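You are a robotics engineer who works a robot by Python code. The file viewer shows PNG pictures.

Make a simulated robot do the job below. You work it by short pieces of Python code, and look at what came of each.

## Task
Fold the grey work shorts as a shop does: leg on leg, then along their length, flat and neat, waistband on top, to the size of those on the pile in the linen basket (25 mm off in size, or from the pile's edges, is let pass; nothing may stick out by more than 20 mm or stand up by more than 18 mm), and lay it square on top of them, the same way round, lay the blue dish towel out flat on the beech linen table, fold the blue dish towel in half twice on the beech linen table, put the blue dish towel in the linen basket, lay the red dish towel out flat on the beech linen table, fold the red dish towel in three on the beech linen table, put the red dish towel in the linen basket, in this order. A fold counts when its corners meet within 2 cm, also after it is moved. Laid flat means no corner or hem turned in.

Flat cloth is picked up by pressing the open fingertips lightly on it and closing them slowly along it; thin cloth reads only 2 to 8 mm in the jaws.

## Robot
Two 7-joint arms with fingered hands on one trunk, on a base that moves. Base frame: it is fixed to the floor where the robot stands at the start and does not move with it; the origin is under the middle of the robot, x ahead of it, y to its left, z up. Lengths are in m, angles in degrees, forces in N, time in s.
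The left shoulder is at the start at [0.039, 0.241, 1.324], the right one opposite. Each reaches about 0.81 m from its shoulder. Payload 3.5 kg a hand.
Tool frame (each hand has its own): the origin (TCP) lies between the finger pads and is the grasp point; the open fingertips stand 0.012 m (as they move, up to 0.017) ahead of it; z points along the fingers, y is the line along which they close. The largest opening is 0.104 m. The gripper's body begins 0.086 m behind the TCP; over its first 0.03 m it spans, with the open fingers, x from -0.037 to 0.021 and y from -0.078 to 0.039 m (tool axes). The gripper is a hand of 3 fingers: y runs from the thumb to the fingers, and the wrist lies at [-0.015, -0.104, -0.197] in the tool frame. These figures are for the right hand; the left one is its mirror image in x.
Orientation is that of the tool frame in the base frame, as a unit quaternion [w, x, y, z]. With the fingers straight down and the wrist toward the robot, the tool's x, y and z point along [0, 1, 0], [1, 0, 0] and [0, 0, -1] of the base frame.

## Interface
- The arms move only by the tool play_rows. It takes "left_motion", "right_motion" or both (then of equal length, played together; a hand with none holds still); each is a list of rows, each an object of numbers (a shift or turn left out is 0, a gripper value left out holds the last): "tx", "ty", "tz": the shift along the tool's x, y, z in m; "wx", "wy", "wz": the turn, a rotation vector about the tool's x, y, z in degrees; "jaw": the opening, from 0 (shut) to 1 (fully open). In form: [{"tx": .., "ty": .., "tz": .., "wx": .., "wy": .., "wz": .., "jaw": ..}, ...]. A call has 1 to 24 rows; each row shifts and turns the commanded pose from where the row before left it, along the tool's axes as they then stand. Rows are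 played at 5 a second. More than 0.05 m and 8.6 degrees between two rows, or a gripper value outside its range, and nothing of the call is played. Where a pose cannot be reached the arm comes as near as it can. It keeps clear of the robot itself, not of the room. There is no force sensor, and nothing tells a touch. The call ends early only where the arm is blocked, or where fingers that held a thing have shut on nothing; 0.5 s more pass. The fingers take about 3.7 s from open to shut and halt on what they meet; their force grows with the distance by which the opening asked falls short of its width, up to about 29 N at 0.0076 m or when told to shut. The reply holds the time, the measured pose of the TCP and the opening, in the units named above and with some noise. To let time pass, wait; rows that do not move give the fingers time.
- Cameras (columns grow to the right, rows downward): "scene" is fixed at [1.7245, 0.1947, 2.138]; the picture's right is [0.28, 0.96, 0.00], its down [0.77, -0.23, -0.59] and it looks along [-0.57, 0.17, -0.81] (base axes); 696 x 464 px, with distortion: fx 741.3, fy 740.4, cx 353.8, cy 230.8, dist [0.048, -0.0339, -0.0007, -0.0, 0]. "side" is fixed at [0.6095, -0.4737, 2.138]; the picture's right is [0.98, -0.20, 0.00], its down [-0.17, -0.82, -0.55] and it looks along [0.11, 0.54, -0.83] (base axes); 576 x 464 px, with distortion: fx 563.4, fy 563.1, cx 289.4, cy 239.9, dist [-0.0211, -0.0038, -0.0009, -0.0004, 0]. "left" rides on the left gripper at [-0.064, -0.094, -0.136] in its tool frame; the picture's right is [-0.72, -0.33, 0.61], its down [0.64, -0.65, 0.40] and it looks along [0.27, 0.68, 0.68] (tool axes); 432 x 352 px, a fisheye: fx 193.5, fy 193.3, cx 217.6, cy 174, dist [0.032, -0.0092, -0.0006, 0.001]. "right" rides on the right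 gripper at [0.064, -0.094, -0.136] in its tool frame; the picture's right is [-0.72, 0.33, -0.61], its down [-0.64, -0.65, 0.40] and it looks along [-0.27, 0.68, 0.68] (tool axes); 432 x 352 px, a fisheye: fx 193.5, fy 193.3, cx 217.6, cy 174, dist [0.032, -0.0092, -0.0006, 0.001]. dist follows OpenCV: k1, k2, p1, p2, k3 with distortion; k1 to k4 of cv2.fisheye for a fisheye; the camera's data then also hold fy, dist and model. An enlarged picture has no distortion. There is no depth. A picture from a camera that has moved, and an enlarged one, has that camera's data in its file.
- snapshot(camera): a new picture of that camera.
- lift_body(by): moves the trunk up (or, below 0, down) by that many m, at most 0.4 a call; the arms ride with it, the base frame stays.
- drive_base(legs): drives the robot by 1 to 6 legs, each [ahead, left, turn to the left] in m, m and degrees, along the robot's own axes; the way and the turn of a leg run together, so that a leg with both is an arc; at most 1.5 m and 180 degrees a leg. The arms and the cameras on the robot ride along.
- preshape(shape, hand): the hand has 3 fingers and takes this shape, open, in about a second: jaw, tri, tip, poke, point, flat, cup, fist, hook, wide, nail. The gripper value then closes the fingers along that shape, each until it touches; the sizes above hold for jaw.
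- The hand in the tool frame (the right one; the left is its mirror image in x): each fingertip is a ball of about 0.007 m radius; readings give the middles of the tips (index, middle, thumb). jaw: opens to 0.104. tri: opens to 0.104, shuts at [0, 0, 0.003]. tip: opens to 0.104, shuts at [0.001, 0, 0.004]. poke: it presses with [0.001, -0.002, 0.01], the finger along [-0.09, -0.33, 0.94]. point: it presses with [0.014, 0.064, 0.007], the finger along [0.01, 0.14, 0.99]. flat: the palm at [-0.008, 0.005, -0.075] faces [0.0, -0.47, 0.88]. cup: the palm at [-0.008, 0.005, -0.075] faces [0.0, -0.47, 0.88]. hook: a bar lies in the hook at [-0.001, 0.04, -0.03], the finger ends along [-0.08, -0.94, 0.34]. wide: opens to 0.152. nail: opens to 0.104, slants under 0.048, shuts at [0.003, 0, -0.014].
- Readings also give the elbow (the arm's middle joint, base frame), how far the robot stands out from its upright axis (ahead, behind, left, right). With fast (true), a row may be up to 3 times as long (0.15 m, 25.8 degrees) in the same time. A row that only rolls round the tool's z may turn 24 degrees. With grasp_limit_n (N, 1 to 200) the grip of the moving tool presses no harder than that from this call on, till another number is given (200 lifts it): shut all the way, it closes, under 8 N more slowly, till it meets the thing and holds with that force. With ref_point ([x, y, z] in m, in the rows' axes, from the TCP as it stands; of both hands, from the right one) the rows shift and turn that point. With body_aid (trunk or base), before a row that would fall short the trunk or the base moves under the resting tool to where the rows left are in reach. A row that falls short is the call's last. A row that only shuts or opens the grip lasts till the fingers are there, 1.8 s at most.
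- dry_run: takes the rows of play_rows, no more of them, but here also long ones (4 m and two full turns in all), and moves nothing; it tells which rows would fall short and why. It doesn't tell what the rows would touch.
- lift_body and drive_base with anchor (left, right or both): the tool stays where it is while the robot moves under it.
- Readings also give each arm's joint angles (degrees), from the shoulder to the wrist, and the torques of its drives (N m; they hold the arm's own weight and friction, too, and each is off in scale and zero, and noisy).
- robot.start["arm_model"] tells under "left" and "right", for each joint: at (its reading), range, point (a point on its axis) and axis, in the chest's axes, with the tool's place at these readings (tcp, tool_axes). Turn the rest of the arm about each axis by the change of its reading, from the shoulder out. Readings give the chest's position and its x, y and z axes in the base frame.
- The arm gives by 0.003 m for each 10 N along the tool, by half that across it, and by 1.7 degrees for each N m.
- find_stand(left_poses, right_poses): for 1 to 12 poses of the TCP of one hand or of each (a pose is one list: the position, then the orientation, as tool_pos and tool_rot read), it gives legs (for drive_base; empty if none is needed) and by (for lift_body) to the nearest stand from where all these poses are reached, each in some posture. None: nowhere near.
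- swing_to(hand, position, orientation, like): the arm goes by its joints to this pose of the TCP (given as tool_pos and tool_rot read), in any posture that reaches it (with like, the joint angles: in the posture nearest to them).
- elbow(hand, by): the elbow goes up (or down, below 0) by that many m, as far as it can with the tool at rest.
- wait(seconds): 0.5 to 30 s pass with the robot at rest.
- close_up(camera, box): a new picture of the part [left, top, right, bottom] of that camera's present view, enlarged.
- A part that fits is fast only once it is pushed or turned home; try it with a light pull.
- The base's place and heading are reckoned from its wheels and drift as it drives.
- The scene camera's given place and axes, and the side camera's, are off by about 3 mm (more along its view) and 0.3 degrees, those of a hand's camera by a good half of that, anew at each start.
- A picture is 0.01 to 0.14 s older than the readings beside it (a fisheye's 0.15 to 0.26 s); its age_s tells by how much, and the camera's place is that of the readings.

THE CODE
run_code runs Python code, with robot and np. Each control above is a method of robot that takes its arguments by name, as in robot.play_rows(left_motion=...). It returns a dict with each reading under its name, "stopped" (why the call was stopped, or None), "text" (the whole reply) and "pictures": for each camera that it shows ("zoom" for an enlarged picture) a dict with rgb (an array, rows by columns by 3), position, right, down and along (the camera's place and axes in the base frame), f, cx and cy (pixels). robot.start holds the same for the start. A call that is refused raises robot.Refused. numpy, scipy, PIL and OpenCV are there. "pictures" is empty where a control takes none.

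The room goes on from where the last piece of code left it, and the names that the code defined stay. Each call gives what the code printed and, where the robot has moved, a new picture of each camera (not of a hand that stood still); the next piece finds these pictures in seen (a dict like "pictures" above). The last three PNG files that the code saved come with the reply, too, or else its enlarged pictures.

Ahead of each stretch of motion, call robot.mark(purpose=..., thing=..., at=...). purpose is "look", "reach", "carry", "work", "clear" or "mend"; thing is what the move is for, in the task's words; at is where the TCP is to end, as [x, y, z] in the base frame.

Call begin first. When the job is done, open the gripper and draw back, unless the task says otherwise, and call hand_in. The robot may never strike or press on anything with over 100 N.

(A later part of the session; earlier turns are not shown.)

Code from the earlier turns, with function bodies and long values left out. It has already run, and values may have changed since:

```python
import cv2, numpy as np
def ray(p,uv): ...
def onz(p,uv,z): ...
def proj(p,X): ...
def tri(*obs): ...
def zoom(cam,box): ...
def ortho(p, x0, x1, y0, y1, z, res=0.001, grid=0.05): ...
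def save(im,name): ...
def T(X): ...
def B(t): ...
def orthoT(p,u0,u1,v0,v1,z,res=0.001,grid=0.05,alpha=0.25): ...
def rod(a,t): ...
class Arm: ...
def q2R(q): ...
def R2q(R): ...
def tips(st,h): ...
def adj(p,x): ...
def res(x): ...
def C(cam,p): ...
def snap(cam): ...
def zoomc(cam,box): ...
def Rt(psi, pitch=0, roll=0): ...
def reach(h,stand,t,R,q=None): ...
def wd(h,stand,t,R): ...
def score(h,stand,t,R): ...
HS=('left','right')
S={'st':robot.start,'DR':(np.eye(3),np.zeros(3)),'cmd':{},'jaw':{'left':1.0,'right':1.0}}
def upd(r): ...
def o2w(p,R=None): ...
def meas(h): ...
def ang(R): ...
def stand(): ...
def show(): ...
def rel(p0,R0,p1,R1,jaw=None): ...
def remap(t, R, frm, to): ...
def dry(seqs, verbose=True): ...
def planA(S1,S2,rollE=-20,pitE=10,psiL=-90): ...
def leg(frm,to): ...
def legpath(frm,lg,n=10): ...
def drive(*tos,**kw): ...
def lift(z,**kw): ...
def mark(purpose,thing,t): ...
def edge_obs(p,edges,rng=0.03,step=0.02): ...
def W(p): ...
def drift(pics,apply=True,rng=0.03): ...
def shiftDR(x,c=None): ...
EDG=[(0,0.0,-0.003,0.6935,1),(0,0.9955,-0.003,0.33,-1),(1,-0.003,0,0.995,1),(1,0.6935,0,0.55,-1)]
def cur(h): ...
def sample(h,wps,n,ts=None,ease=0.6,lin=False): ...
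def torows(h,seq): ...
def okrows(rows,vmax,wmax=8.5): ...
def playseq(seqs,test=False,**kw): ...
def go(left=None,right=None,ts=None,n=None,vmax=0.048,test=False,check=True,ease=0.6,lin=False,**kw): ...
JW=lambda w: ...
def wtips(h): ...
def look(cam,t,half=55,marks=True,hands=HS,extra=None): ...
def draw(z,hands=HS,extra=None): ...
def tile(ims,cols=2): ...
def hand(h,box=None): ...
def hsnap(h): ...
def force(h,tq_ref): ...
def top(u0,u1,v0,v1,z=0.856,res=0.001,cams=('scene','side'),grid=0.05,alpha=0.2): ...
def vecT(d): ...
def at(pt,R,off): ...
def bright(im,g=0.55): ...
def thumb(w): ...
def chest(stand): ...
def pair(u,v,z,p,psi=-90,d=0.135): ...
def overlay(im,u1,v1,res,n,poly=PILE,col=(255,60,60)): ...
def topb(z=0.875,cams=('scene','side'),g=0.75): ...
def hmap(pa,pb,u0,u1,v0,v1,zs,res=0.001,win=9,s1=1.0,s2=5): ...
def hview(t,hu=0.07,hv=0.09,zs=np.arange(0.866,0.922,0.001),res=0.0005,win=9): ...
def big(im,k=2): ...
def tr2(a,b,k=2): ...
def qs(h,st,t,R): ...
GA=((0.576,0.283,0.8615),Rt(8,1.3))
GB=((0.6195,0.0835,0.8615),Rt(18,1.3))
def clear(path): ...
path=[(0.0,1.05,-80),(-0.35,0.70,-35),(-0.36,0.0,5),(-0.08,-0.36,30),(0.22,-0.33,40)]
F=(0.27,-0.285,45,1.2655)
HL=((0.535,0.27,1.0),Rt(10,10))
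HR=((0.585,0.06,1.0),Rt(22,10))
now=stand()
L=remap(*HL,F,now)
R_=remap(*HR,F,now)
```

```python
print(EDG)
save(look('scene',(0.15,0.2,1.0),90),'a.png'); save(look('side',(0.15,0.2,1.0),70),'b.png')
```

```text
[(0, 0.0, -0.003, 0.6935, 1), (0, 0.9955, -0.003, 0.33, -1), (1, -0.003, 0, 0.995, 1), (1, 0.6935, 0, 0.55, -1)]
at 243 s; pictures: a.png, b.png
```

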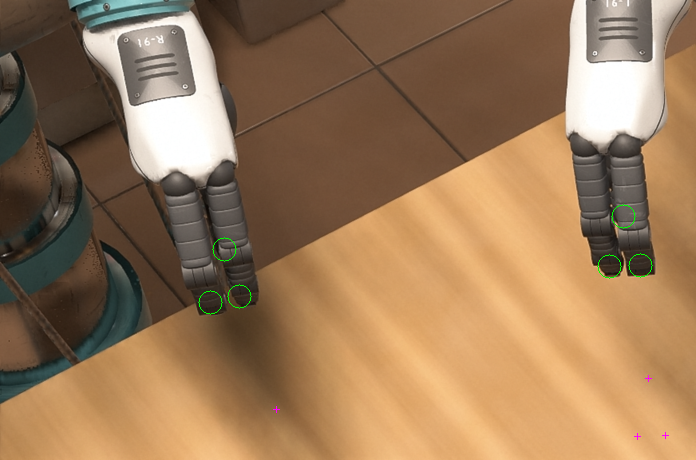

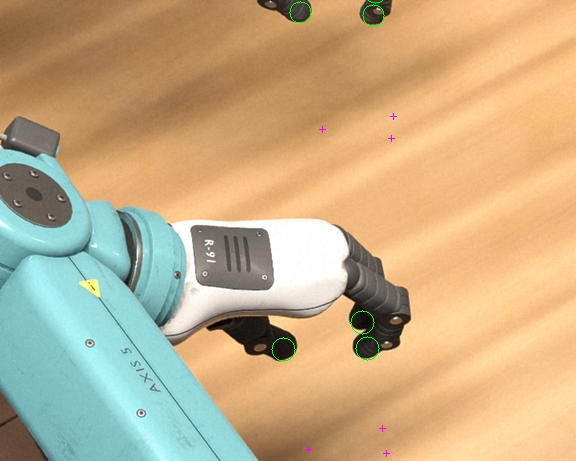

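```python
path=[(-0.12,-0.29,25),(0.27,-0.30,45)]
cl=clear(path); print(cl)
if min(c[1] for c in cl)<0.275:
    path=[(-0.30,-0.14,10),(-0.06,-0.32,28),(0.27,-0.30,45)]; cl=clear(path); print(cl)
assert min(c[1] for c in cl)>0.275
drive(*path)
x=drift([hsnap('left'),hsnap('right')],rng=0.05); x=drift([hsnap('left'),hsnap('right')]); show()
save(look('scene',(0.55,0.17,0.95),90),'a.png'); save(look('side',(0.55,0.17,0.95),70),'b.png')
```

```text
[([0.12, -0.44, 25.53], np.float64(0.265), np.float64(0.11), np.float64(-0.33)), ([0.32, -0.23, 20.0], np.float64(0.297), np.float64(-0.29), np.float64(-0.12))]
[([0.01, -0.25, 10.53], np.float64(0.32), np.float64(0.11), np.float64(-0.33)), ([0.17, -0.25, 18.0], np.float64(0.301), np.float64(-0.14), np.float64(-0.3)), ([0.28, -0.18, 17.0], np.float64(0.297), np.float64(-0.3), np.float64(-0.06))]
drift [-0.0075  0.0135] 1.0429691893064477 n 58 inl [(0.0, 0), (0.9955, 15), (-0.003, 26), (0.6935, 6)]
drift [0.0005 0.0005] -0.05817448200955361 n 55 inl [(0.0, 0), (0.9955, 17), (-0.003, 25), (0.6935, 7)]
t 249.0 stand [ 0.2747 -0.2962 44.4572  1.2655]
  left [0.537  0.259  0.9999] [ 9.6 10.2 -0.2] w 0.0316 elbow [0.1465 0.1626 1.093 ] q [45.8, 38.0, -32.2, 94.8, 56.8, -63.9, -5.1]
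  right [0.5866 0.0501 0.9996] [21.6 10.   0.1] w 0.0281 elbow [ 0.6623 -0.2127  1.159 ] q [74.2, 0.6, -86.8, 98.0, 25.1, -114.7, 106.5]
at 249 s; pictures: scene, right, left, side, a.png, b.png
```

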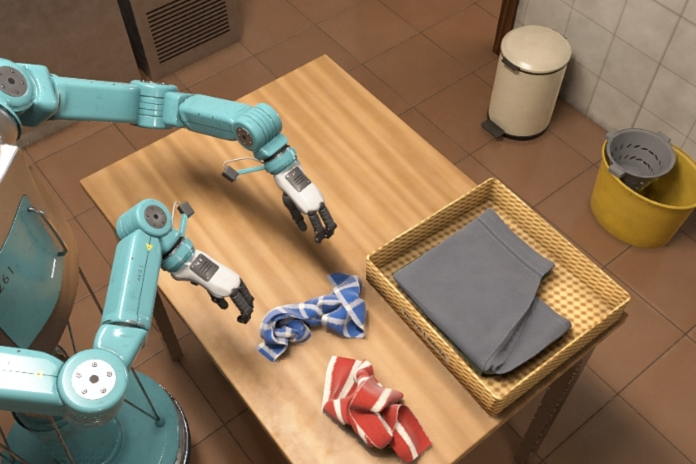

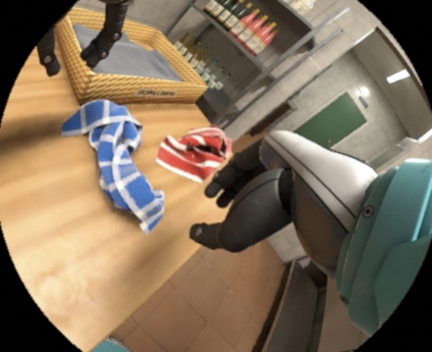

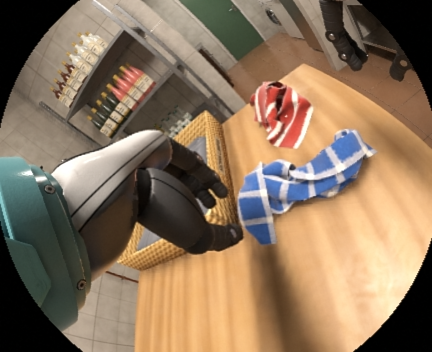

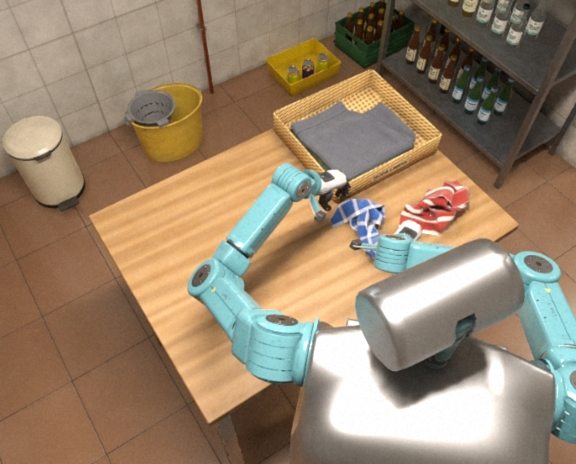

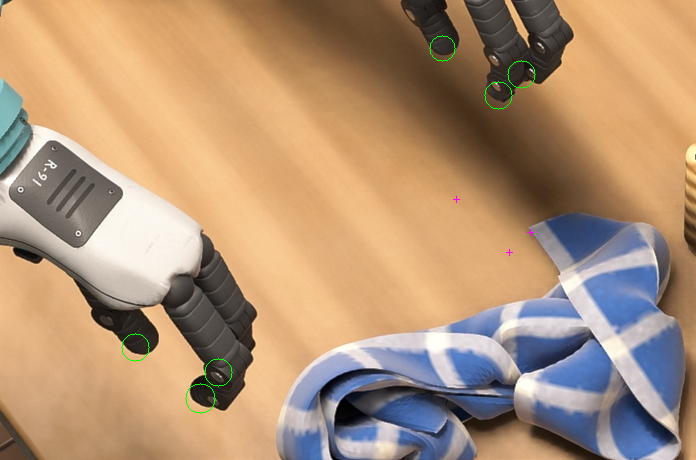

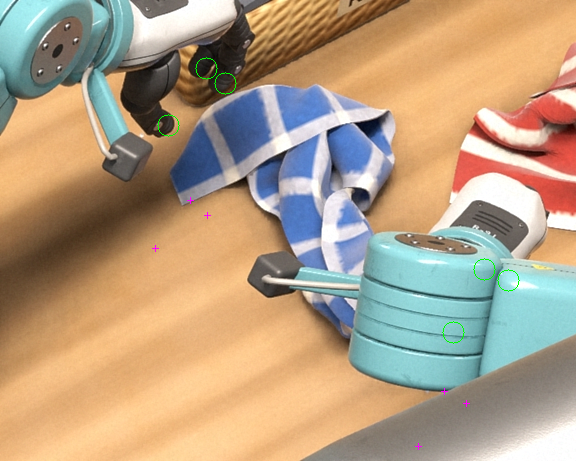

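```python
zl=W(zoom('left',[215,130,385,270])); zr=W(zoom('right',[45,90,215,250]))
A_=np.array([0.5521,0.2756,0.8526]); B_=np.array([0.5973,0.0702,0.8525])
def dots(p,pts,k=2):
    im=big(p['rgb'].copy(),k)
    for t in pts:
        c=proj(p,B(np.array(t)))[0]*k; cv2.drawMarker(im,(int(c[0]),int(c[1])),(255,0,255),cv2.MARKER_CROSS,14,1)
    return im
save(dots(zl,[A_,B_],3),'a.png'); save(dots(zr,[A_,B_],3),'b.png')
```

```text
at 249 s; pictures: a.png, b.png
```

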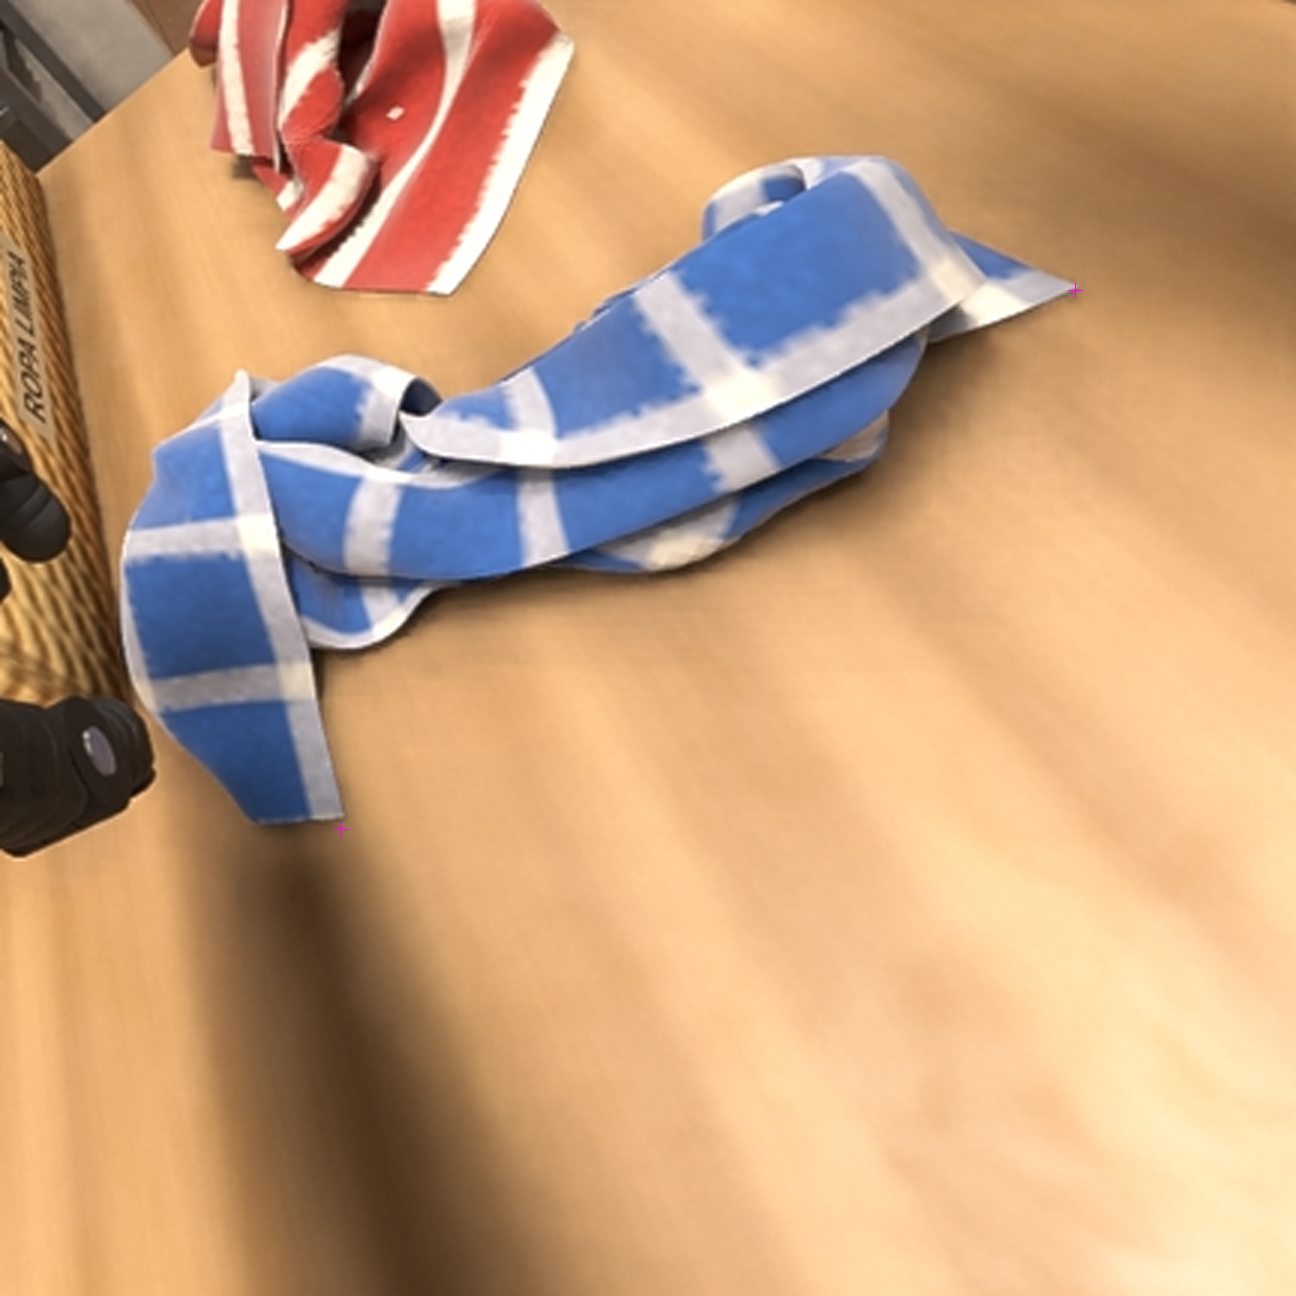

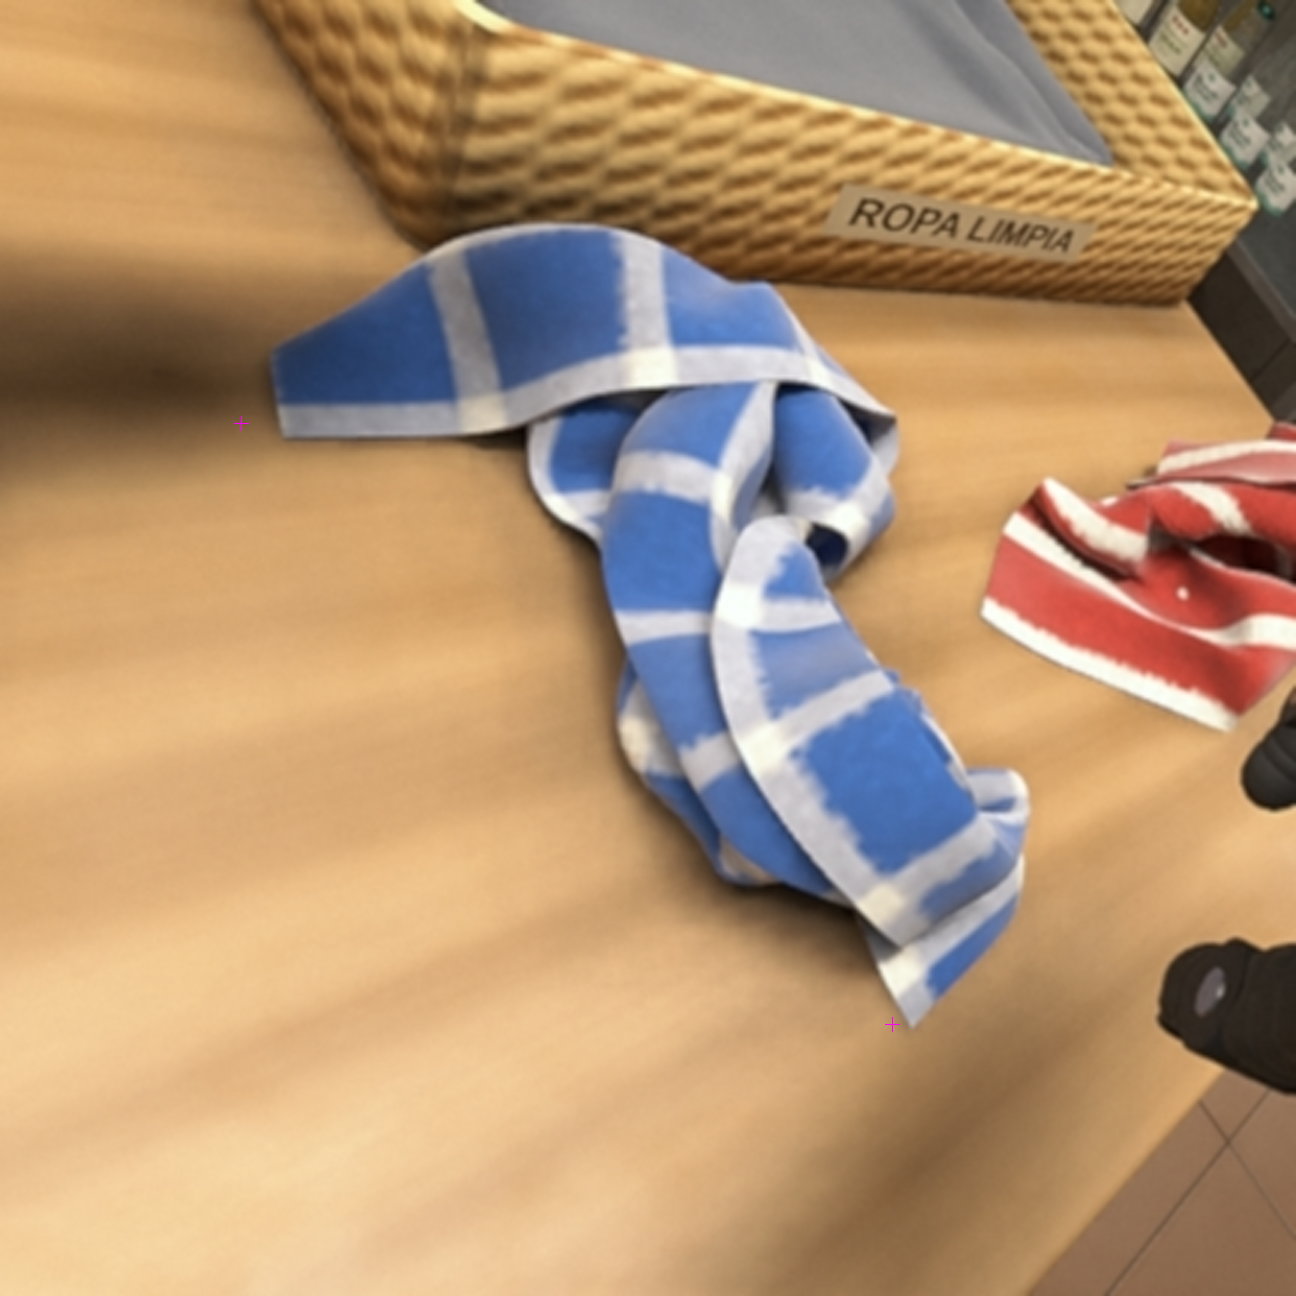

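```python
up=lambda g,d:(np.array(g[0])+np.array([0,0,d]),g[1])
S['cmd']={}
l1=(np.array(GA[0])+[-0.004,0,0.016],GA[1]); r1=(np.array(GB[0])+[0.0,-0.003,0.016],GB[1])
go(left=[((0.562,0.280,0.92),Rt(8,4),JW(0.028)),l1+(JW(0.028),)],right=[((0.612,0.070,0.92),Rt(19,4),JW(0.028)),r1+(JW(0.028),)],n=7)
show()
save(big(look('scene',(0.59,0.18,0.88),70)),'a.png')
save(tile([big(hand('left')),big(hand('right'))]),'b.png')
```

```text
dry: 7 rows ok
t 251.4 stand [ 0.2751 -0.2961 44.5572  1.2656]
  left [0.572  0.2828 0.8778] [ 7.8  1.4 -0.2] w 0.03 elbow [0.22   0.1428 1.084 ] q [50.8, 24.4, -39.2, 62.2, 56.5, -55.9, -22.4]
  right [0.6194 0.0812 0.8777] [17.9  1.5  0. ] w 0.0269 elbow [ 0.6377 -0.2172  1.117 ] q [65.4, -2.1, -88.6, 72.3, 23.7, -92.7, 103.8]
at 251 s; pictures: scene, right, left, side, a.png, b.png
```

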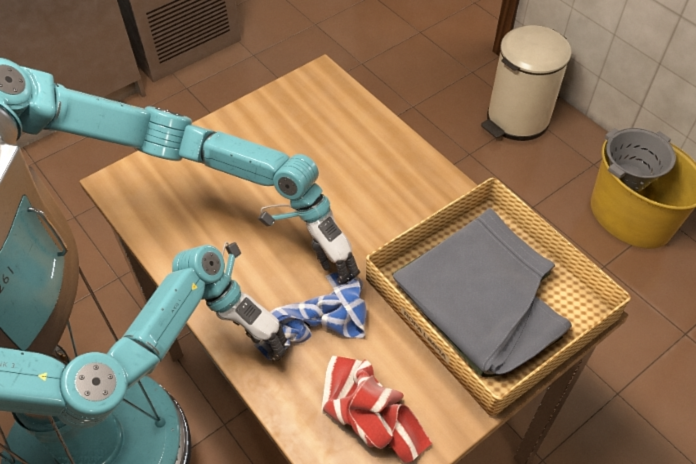

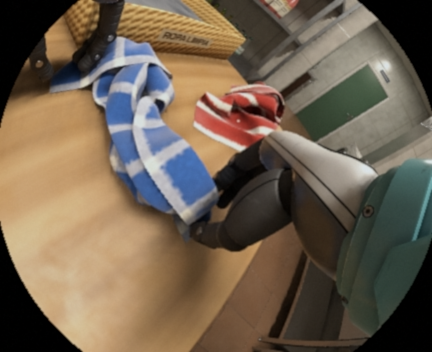

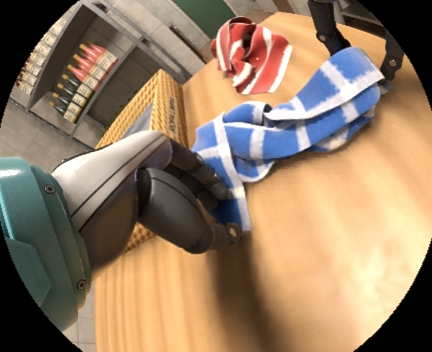

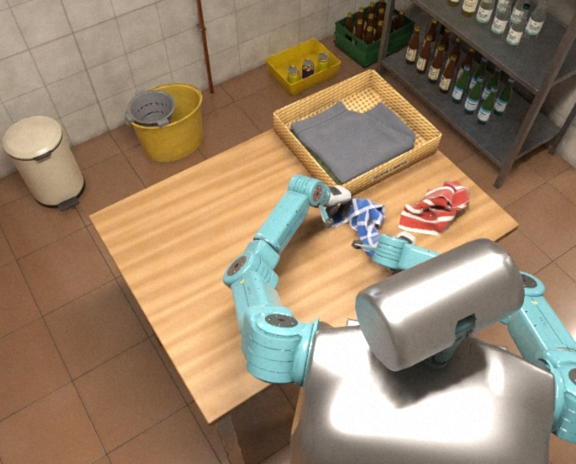

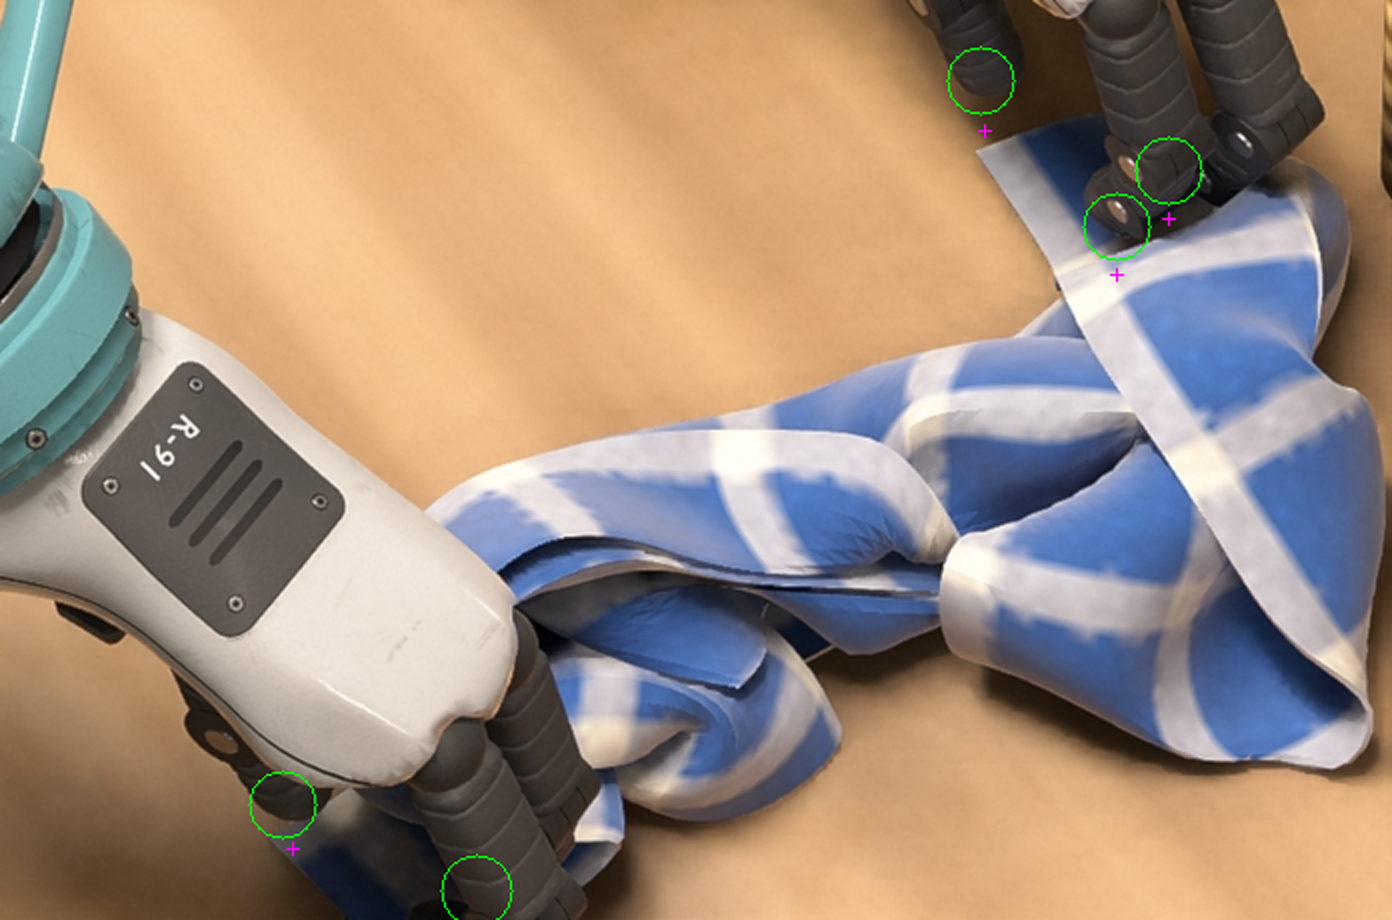

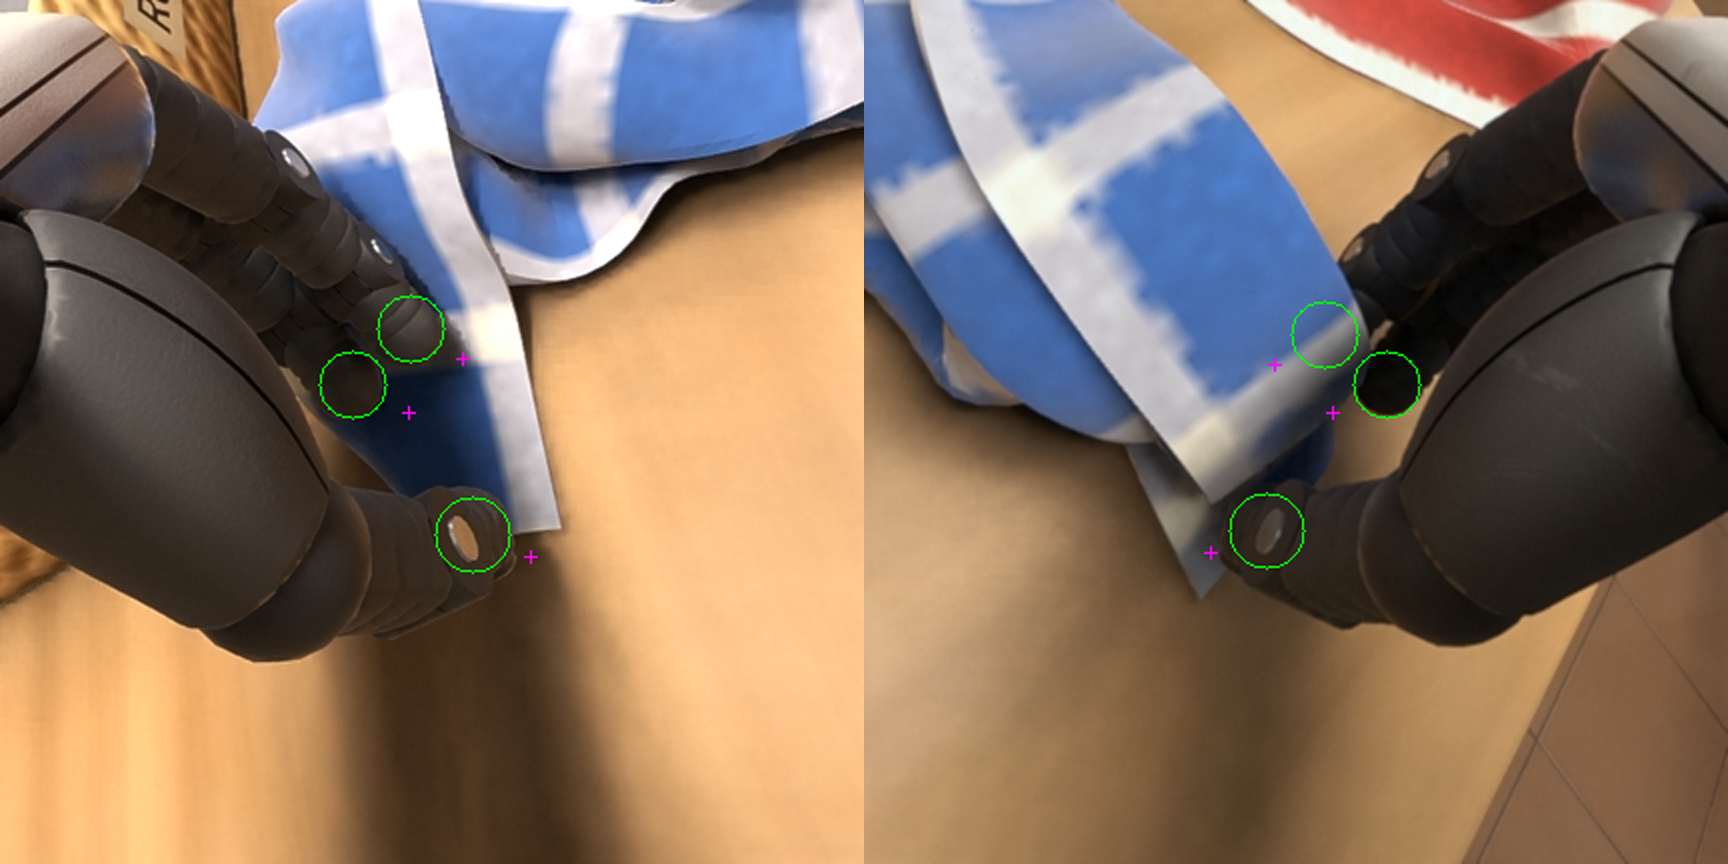

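```python
gl=(np.array([0.578,0.284,0.8615]),GA[1]); gr=(np.array([0.6195,0.082,0.8615]),GB[1])
j=JW(0.028)
go(left=[gl+(j,),gl+(j,),gl+(0,),gl+(0,)],right=[gr+(j,),gr+(j,),gr+(0,),gr+(0,)],ts=[3,4,12,14],n=14,lin=True,ease=0,grasp_limit_n=12)
show()
save(tile([big(hand('left')),big(hand('right'))]),'b.png')
```

```text
dry: 14 rows ok
t 256.0 stand [ 0.2751 -0.2961 44.5572  1.2656]
  left [0.5784 0.2841 0.8627] [ 7.8  1.6 -0.1] w 0.0 elbow [0.2311 0.1381 1.083 ] q [51.3, 22.2, -39.4, 57.2, 57.0, -53.4, -25.4]
  right [0.619  0.0823 0.8632] [17.9  1.5  0. ] w 0.0047 elbow [ 0.6317 -0.2163  1.111 ] q [64.1, -3.0, -89.2, 69.6, 22.6, -90.6, 104.0]
at 257 s; pictures: scene, right, left, side, b.png
```

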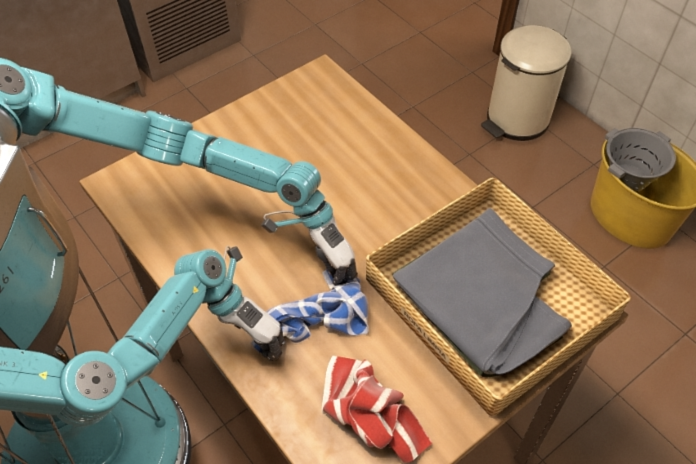

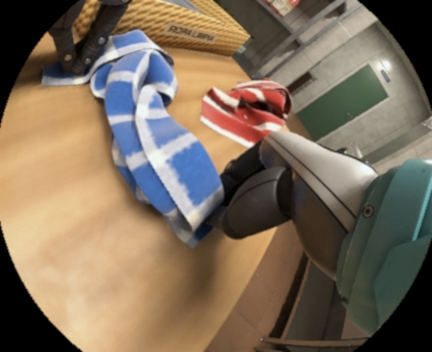

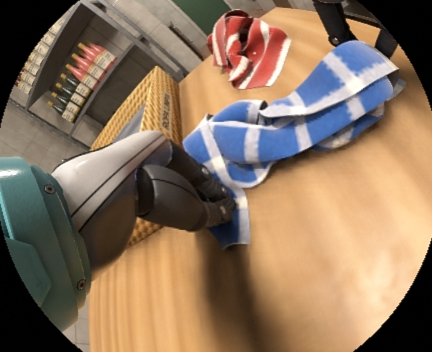

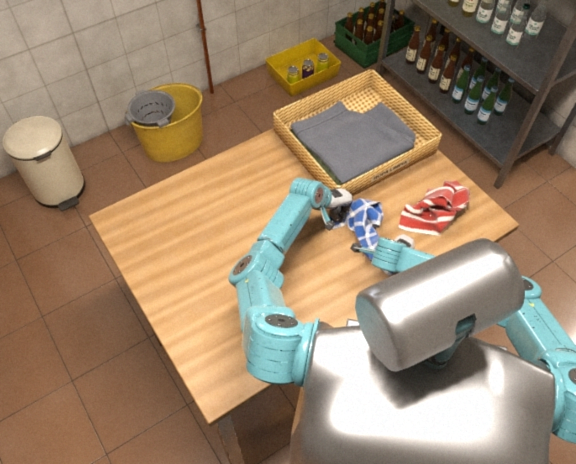

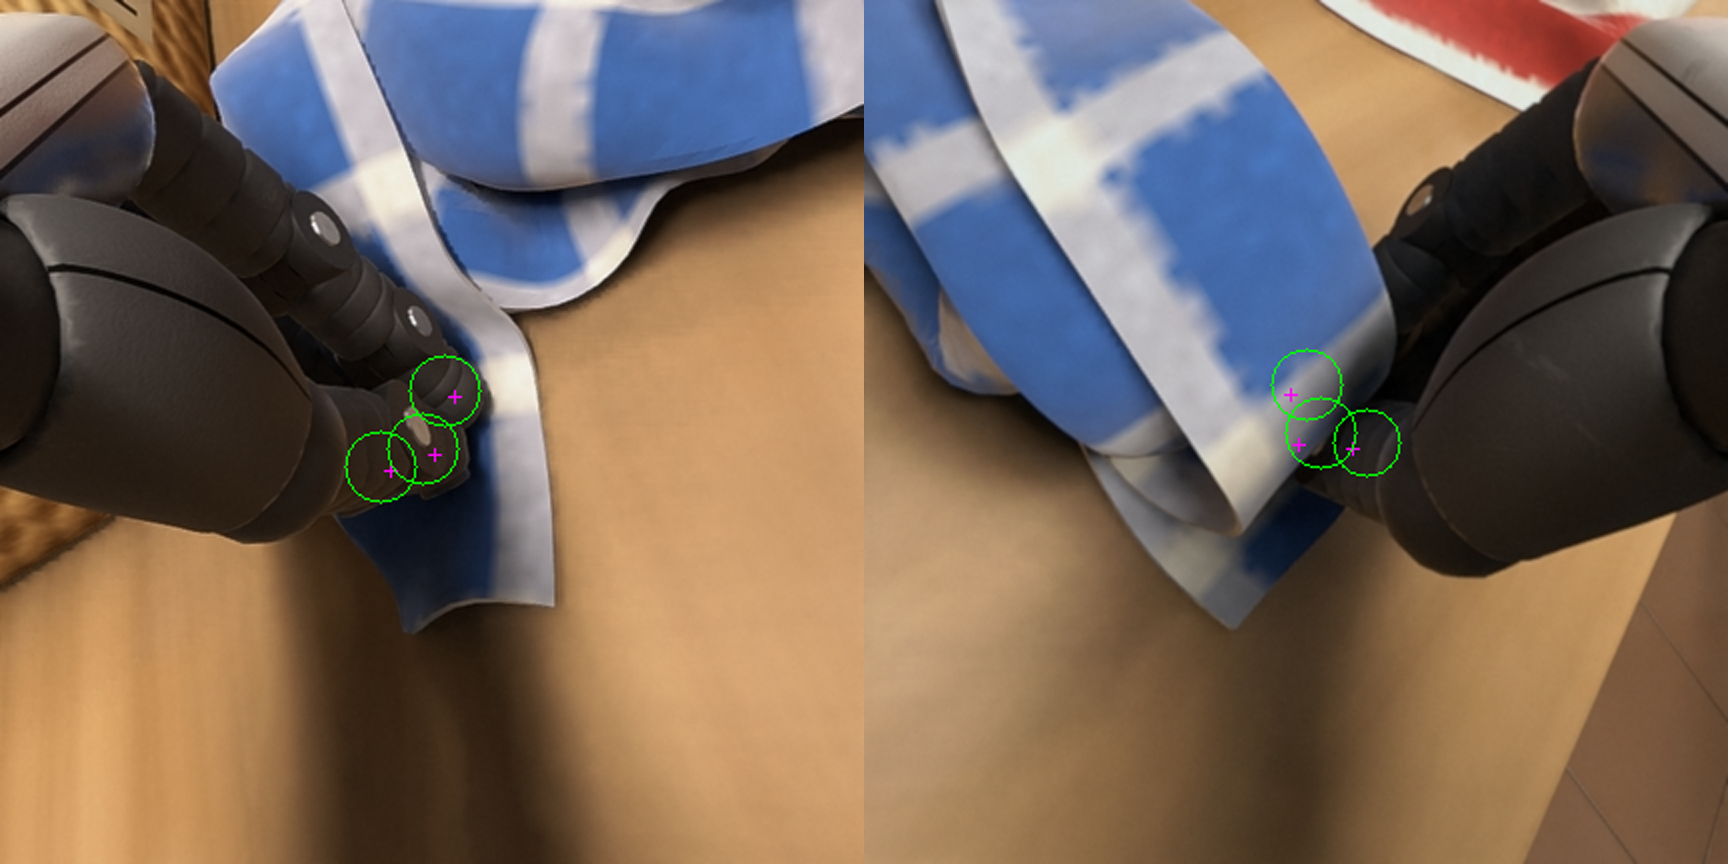

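```python
for h in HS: print(h,wtips(h))
print(S['st']['text'] if 'text' in S['st'] else '')
save(big(look('scene',(0.61,0.085,0.86),30,marks=False)),'a.png')
save(big(look('scene',(0.57,0.285,0.86),30,marks=False)),'b.png')
zr=W(zoom('right',[25,20,135,110])); zl=W(zoom('left',[325,20,425,120]))
save(tile([big(zr['rgb']),big(zl['rgb'])]),'c.png')
```

```text
left [[0.9409 0.3897 0.8596]
 [0.9282 0.4038 0.8593]
 [0.9302 0.3937 0.8599]]
right [[1.0474 0.2302 0.8617]
 [1.0579 0.217  0.8602]
 [1.0452 0.2208 0.8633]]
clock: 256.0
left_tool_pos: [0.9706, 0.3349, 0.8627]
left_tool_rot: [0.008, 0.531, 0.848, 0.011]
left_width: 0.0
left_shape: jaw
left_fingertips: [[-0.0071, 0.0046, 0.0032], [0.0115, 0.0005, 0.0034], [0.0017, -0.0027, 0.0027]]
left_joint angles: [51.3, 22.2, -39.4, 57.2, 57.0, -53.4, -25.4]
left_joint torques: [11.15, 2.35, 3.37, 3.62, 0.12, 0.13, 0.02]
left_elbow: [0.686, 0.088, 1.083]
right_tool_pos: [1.072, 0.1558, 0.8632]
right_tool_rot: [0.006, 0.454, 0.891, 0.012]
right_width: 0.0047
right_shape: jaw
right_fingertips: [[0.006, 0.0064, 0.0017], [-0.0109, 0.006, 0.0032], [0.0002, -0.0012, -0.0001]]
right_joint angles: [64.1, -3.0, -89.2, 69.6, 22.6, -90.6, 104.0]
right_joint torques: [13.78, -4.02, 4.84, 1.75, -0.46, -0.04, 0.09]
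right_elbow: [1.177, -0.124, 1.111]
left joints allow a turn about the tool's z of: [20.0, -110.0]
right joints allow a turn about the tool's z of: [40.0, -80.0]
trunk travel left (down, up): [-0.36, 0.394]
robot x, y, heading: [0.863, -0.3109, 62.7]
stands out: [0.67, 0.24, 0.41, 0.3]
chest position: [0.8756, -0.2822, 1.2656]
chest axes: [[0.4546, 0.8867, -0.0844], [-0.8898, 0.4563, 0.0001], [0.0386, 0.0751, 0.9964]]
at 261 s; pictures: a.png, b.png, c.png
```

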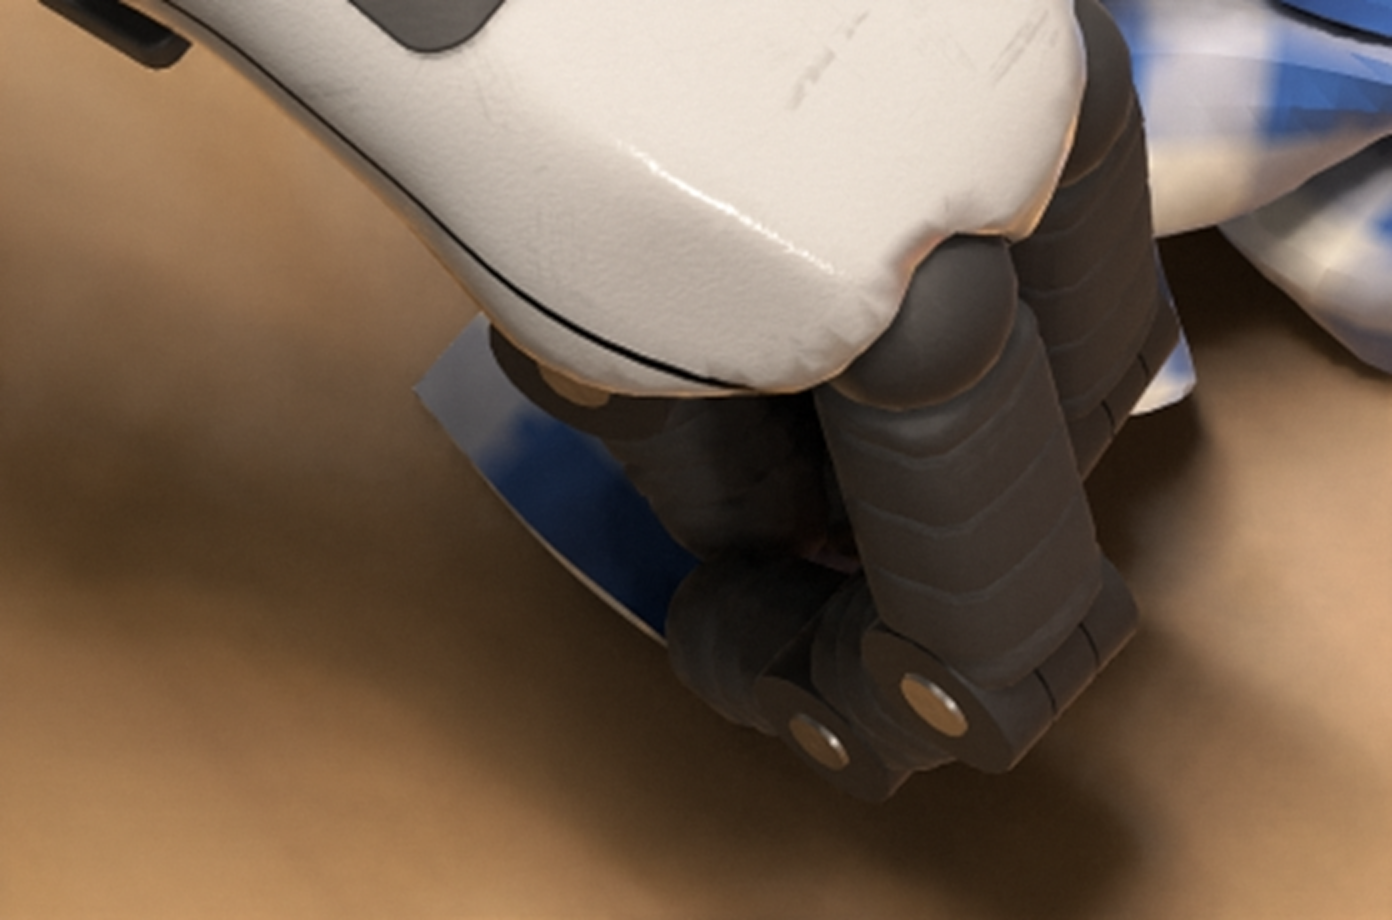

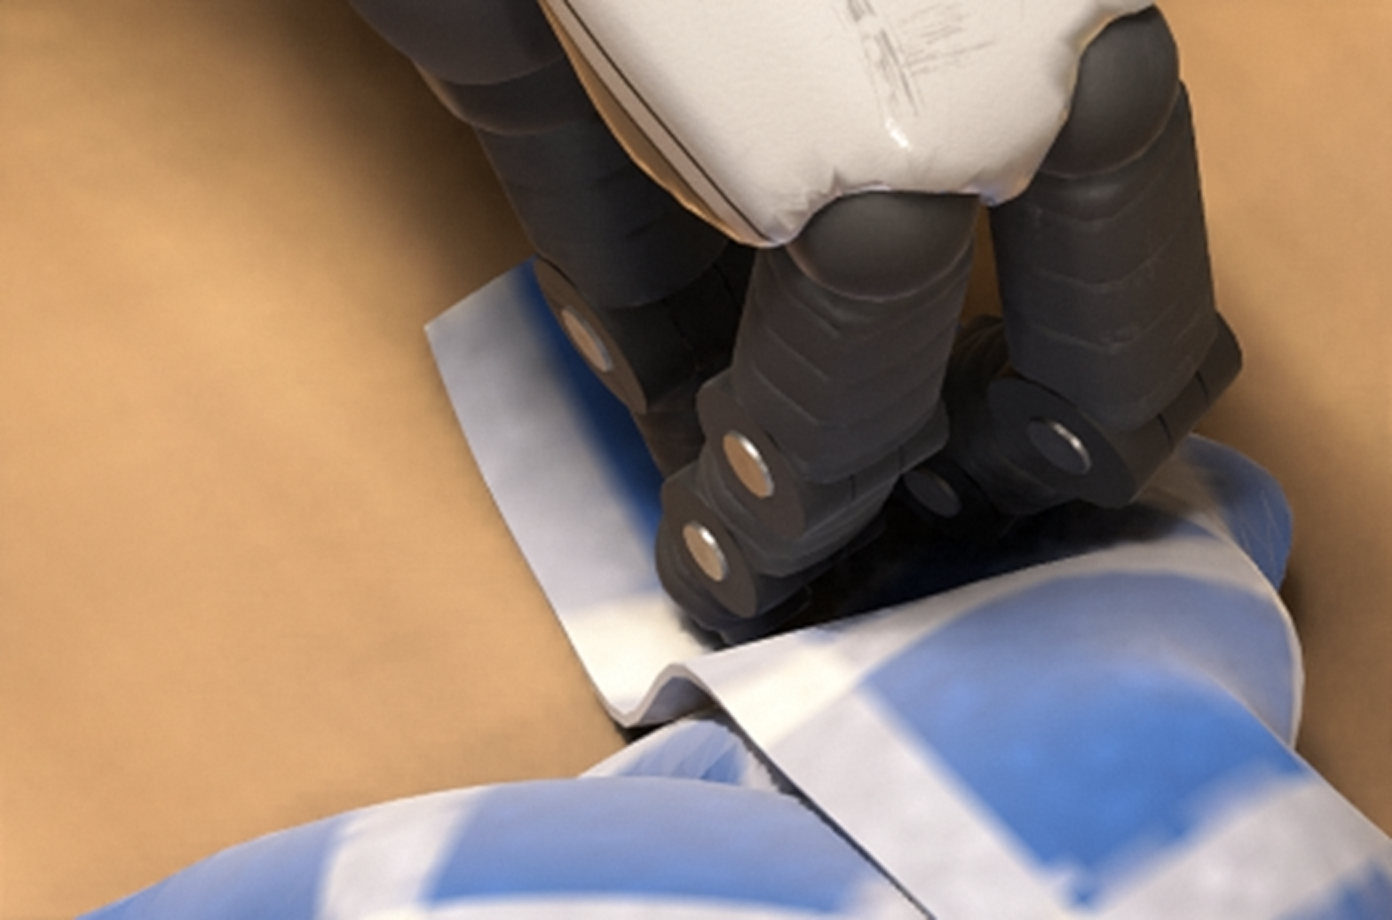

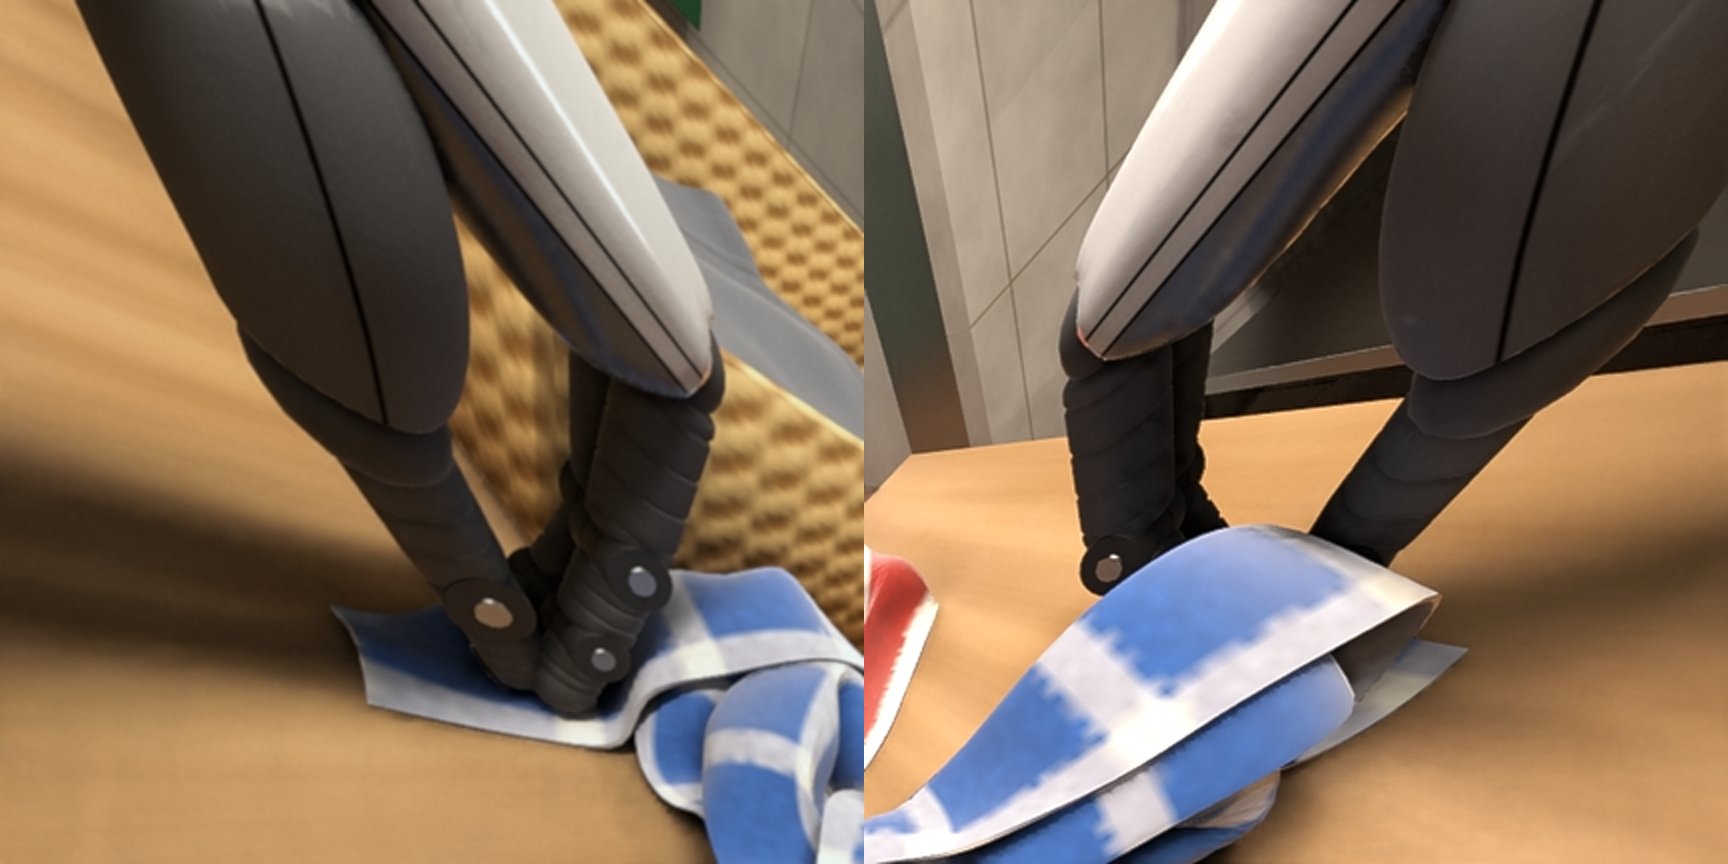

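```python
mark('mend','blue dish towel',(0.566,0.284,0.859))
j=JW(0.036)
go(left=[((0.576,0.284,0.872),Rt(8,3),JW(0.012)),((0.566,0.284,0.875),Rt(8,3.5),j)],right=[((0.618,0.081,0.872),Rt(18,3),JW(0.012)),((0.611,0.078,0.875),Rt(18,3.5),j)],n=7)
show()
for h in HS: print(h,T(wtips(h)))
save(tile([big(hand('left')),big(hand('right'))]),'b.png')
save(big(look('scene',(0.59,0.17,0.86),70)),'a.png')
zr=W(zoom('right',[25,20,135,110])); zl=W(zoom('left',[325,20,425,120]))
save(tile([big(zr['rgb']),big(zl['rgb'])]),'c.png')
```

```text
dry: 7 rows ok
t 262.9 stand [ 0.2751 -0.2961 44.5572  1.2656]
  left [0.5661 0.2841 0.8751] [7.8 3.4 0.1] w 0.0339 elbow [0.208  0.1414 1.077 ] q [48.4, 25.9, -38.0, 64.6, 57.2, -53.9, -23.2]
  right [0.6108 0.0787 0.8755] [17.9  3.4 -0.1] w 0.0331 elbow [ 0.6317 -0.2163  1.112 ] q [64.4, -3.0, -89.6, 73.3, 21.2, -94.5, 105.4]
left [[0.5919 0.282  0.8726]
 [0.59   0.2979 0.8727]
 [0.5403 0.2809 0.8703]]
right [[0.6331 0.0916 0.8731]
 [0.6386 0.076  0.8732]
 [0.5866 0.0712 0.8708]]
at 263 s; pictures: scene, right, left, side, b.png, a.png, c.png
```

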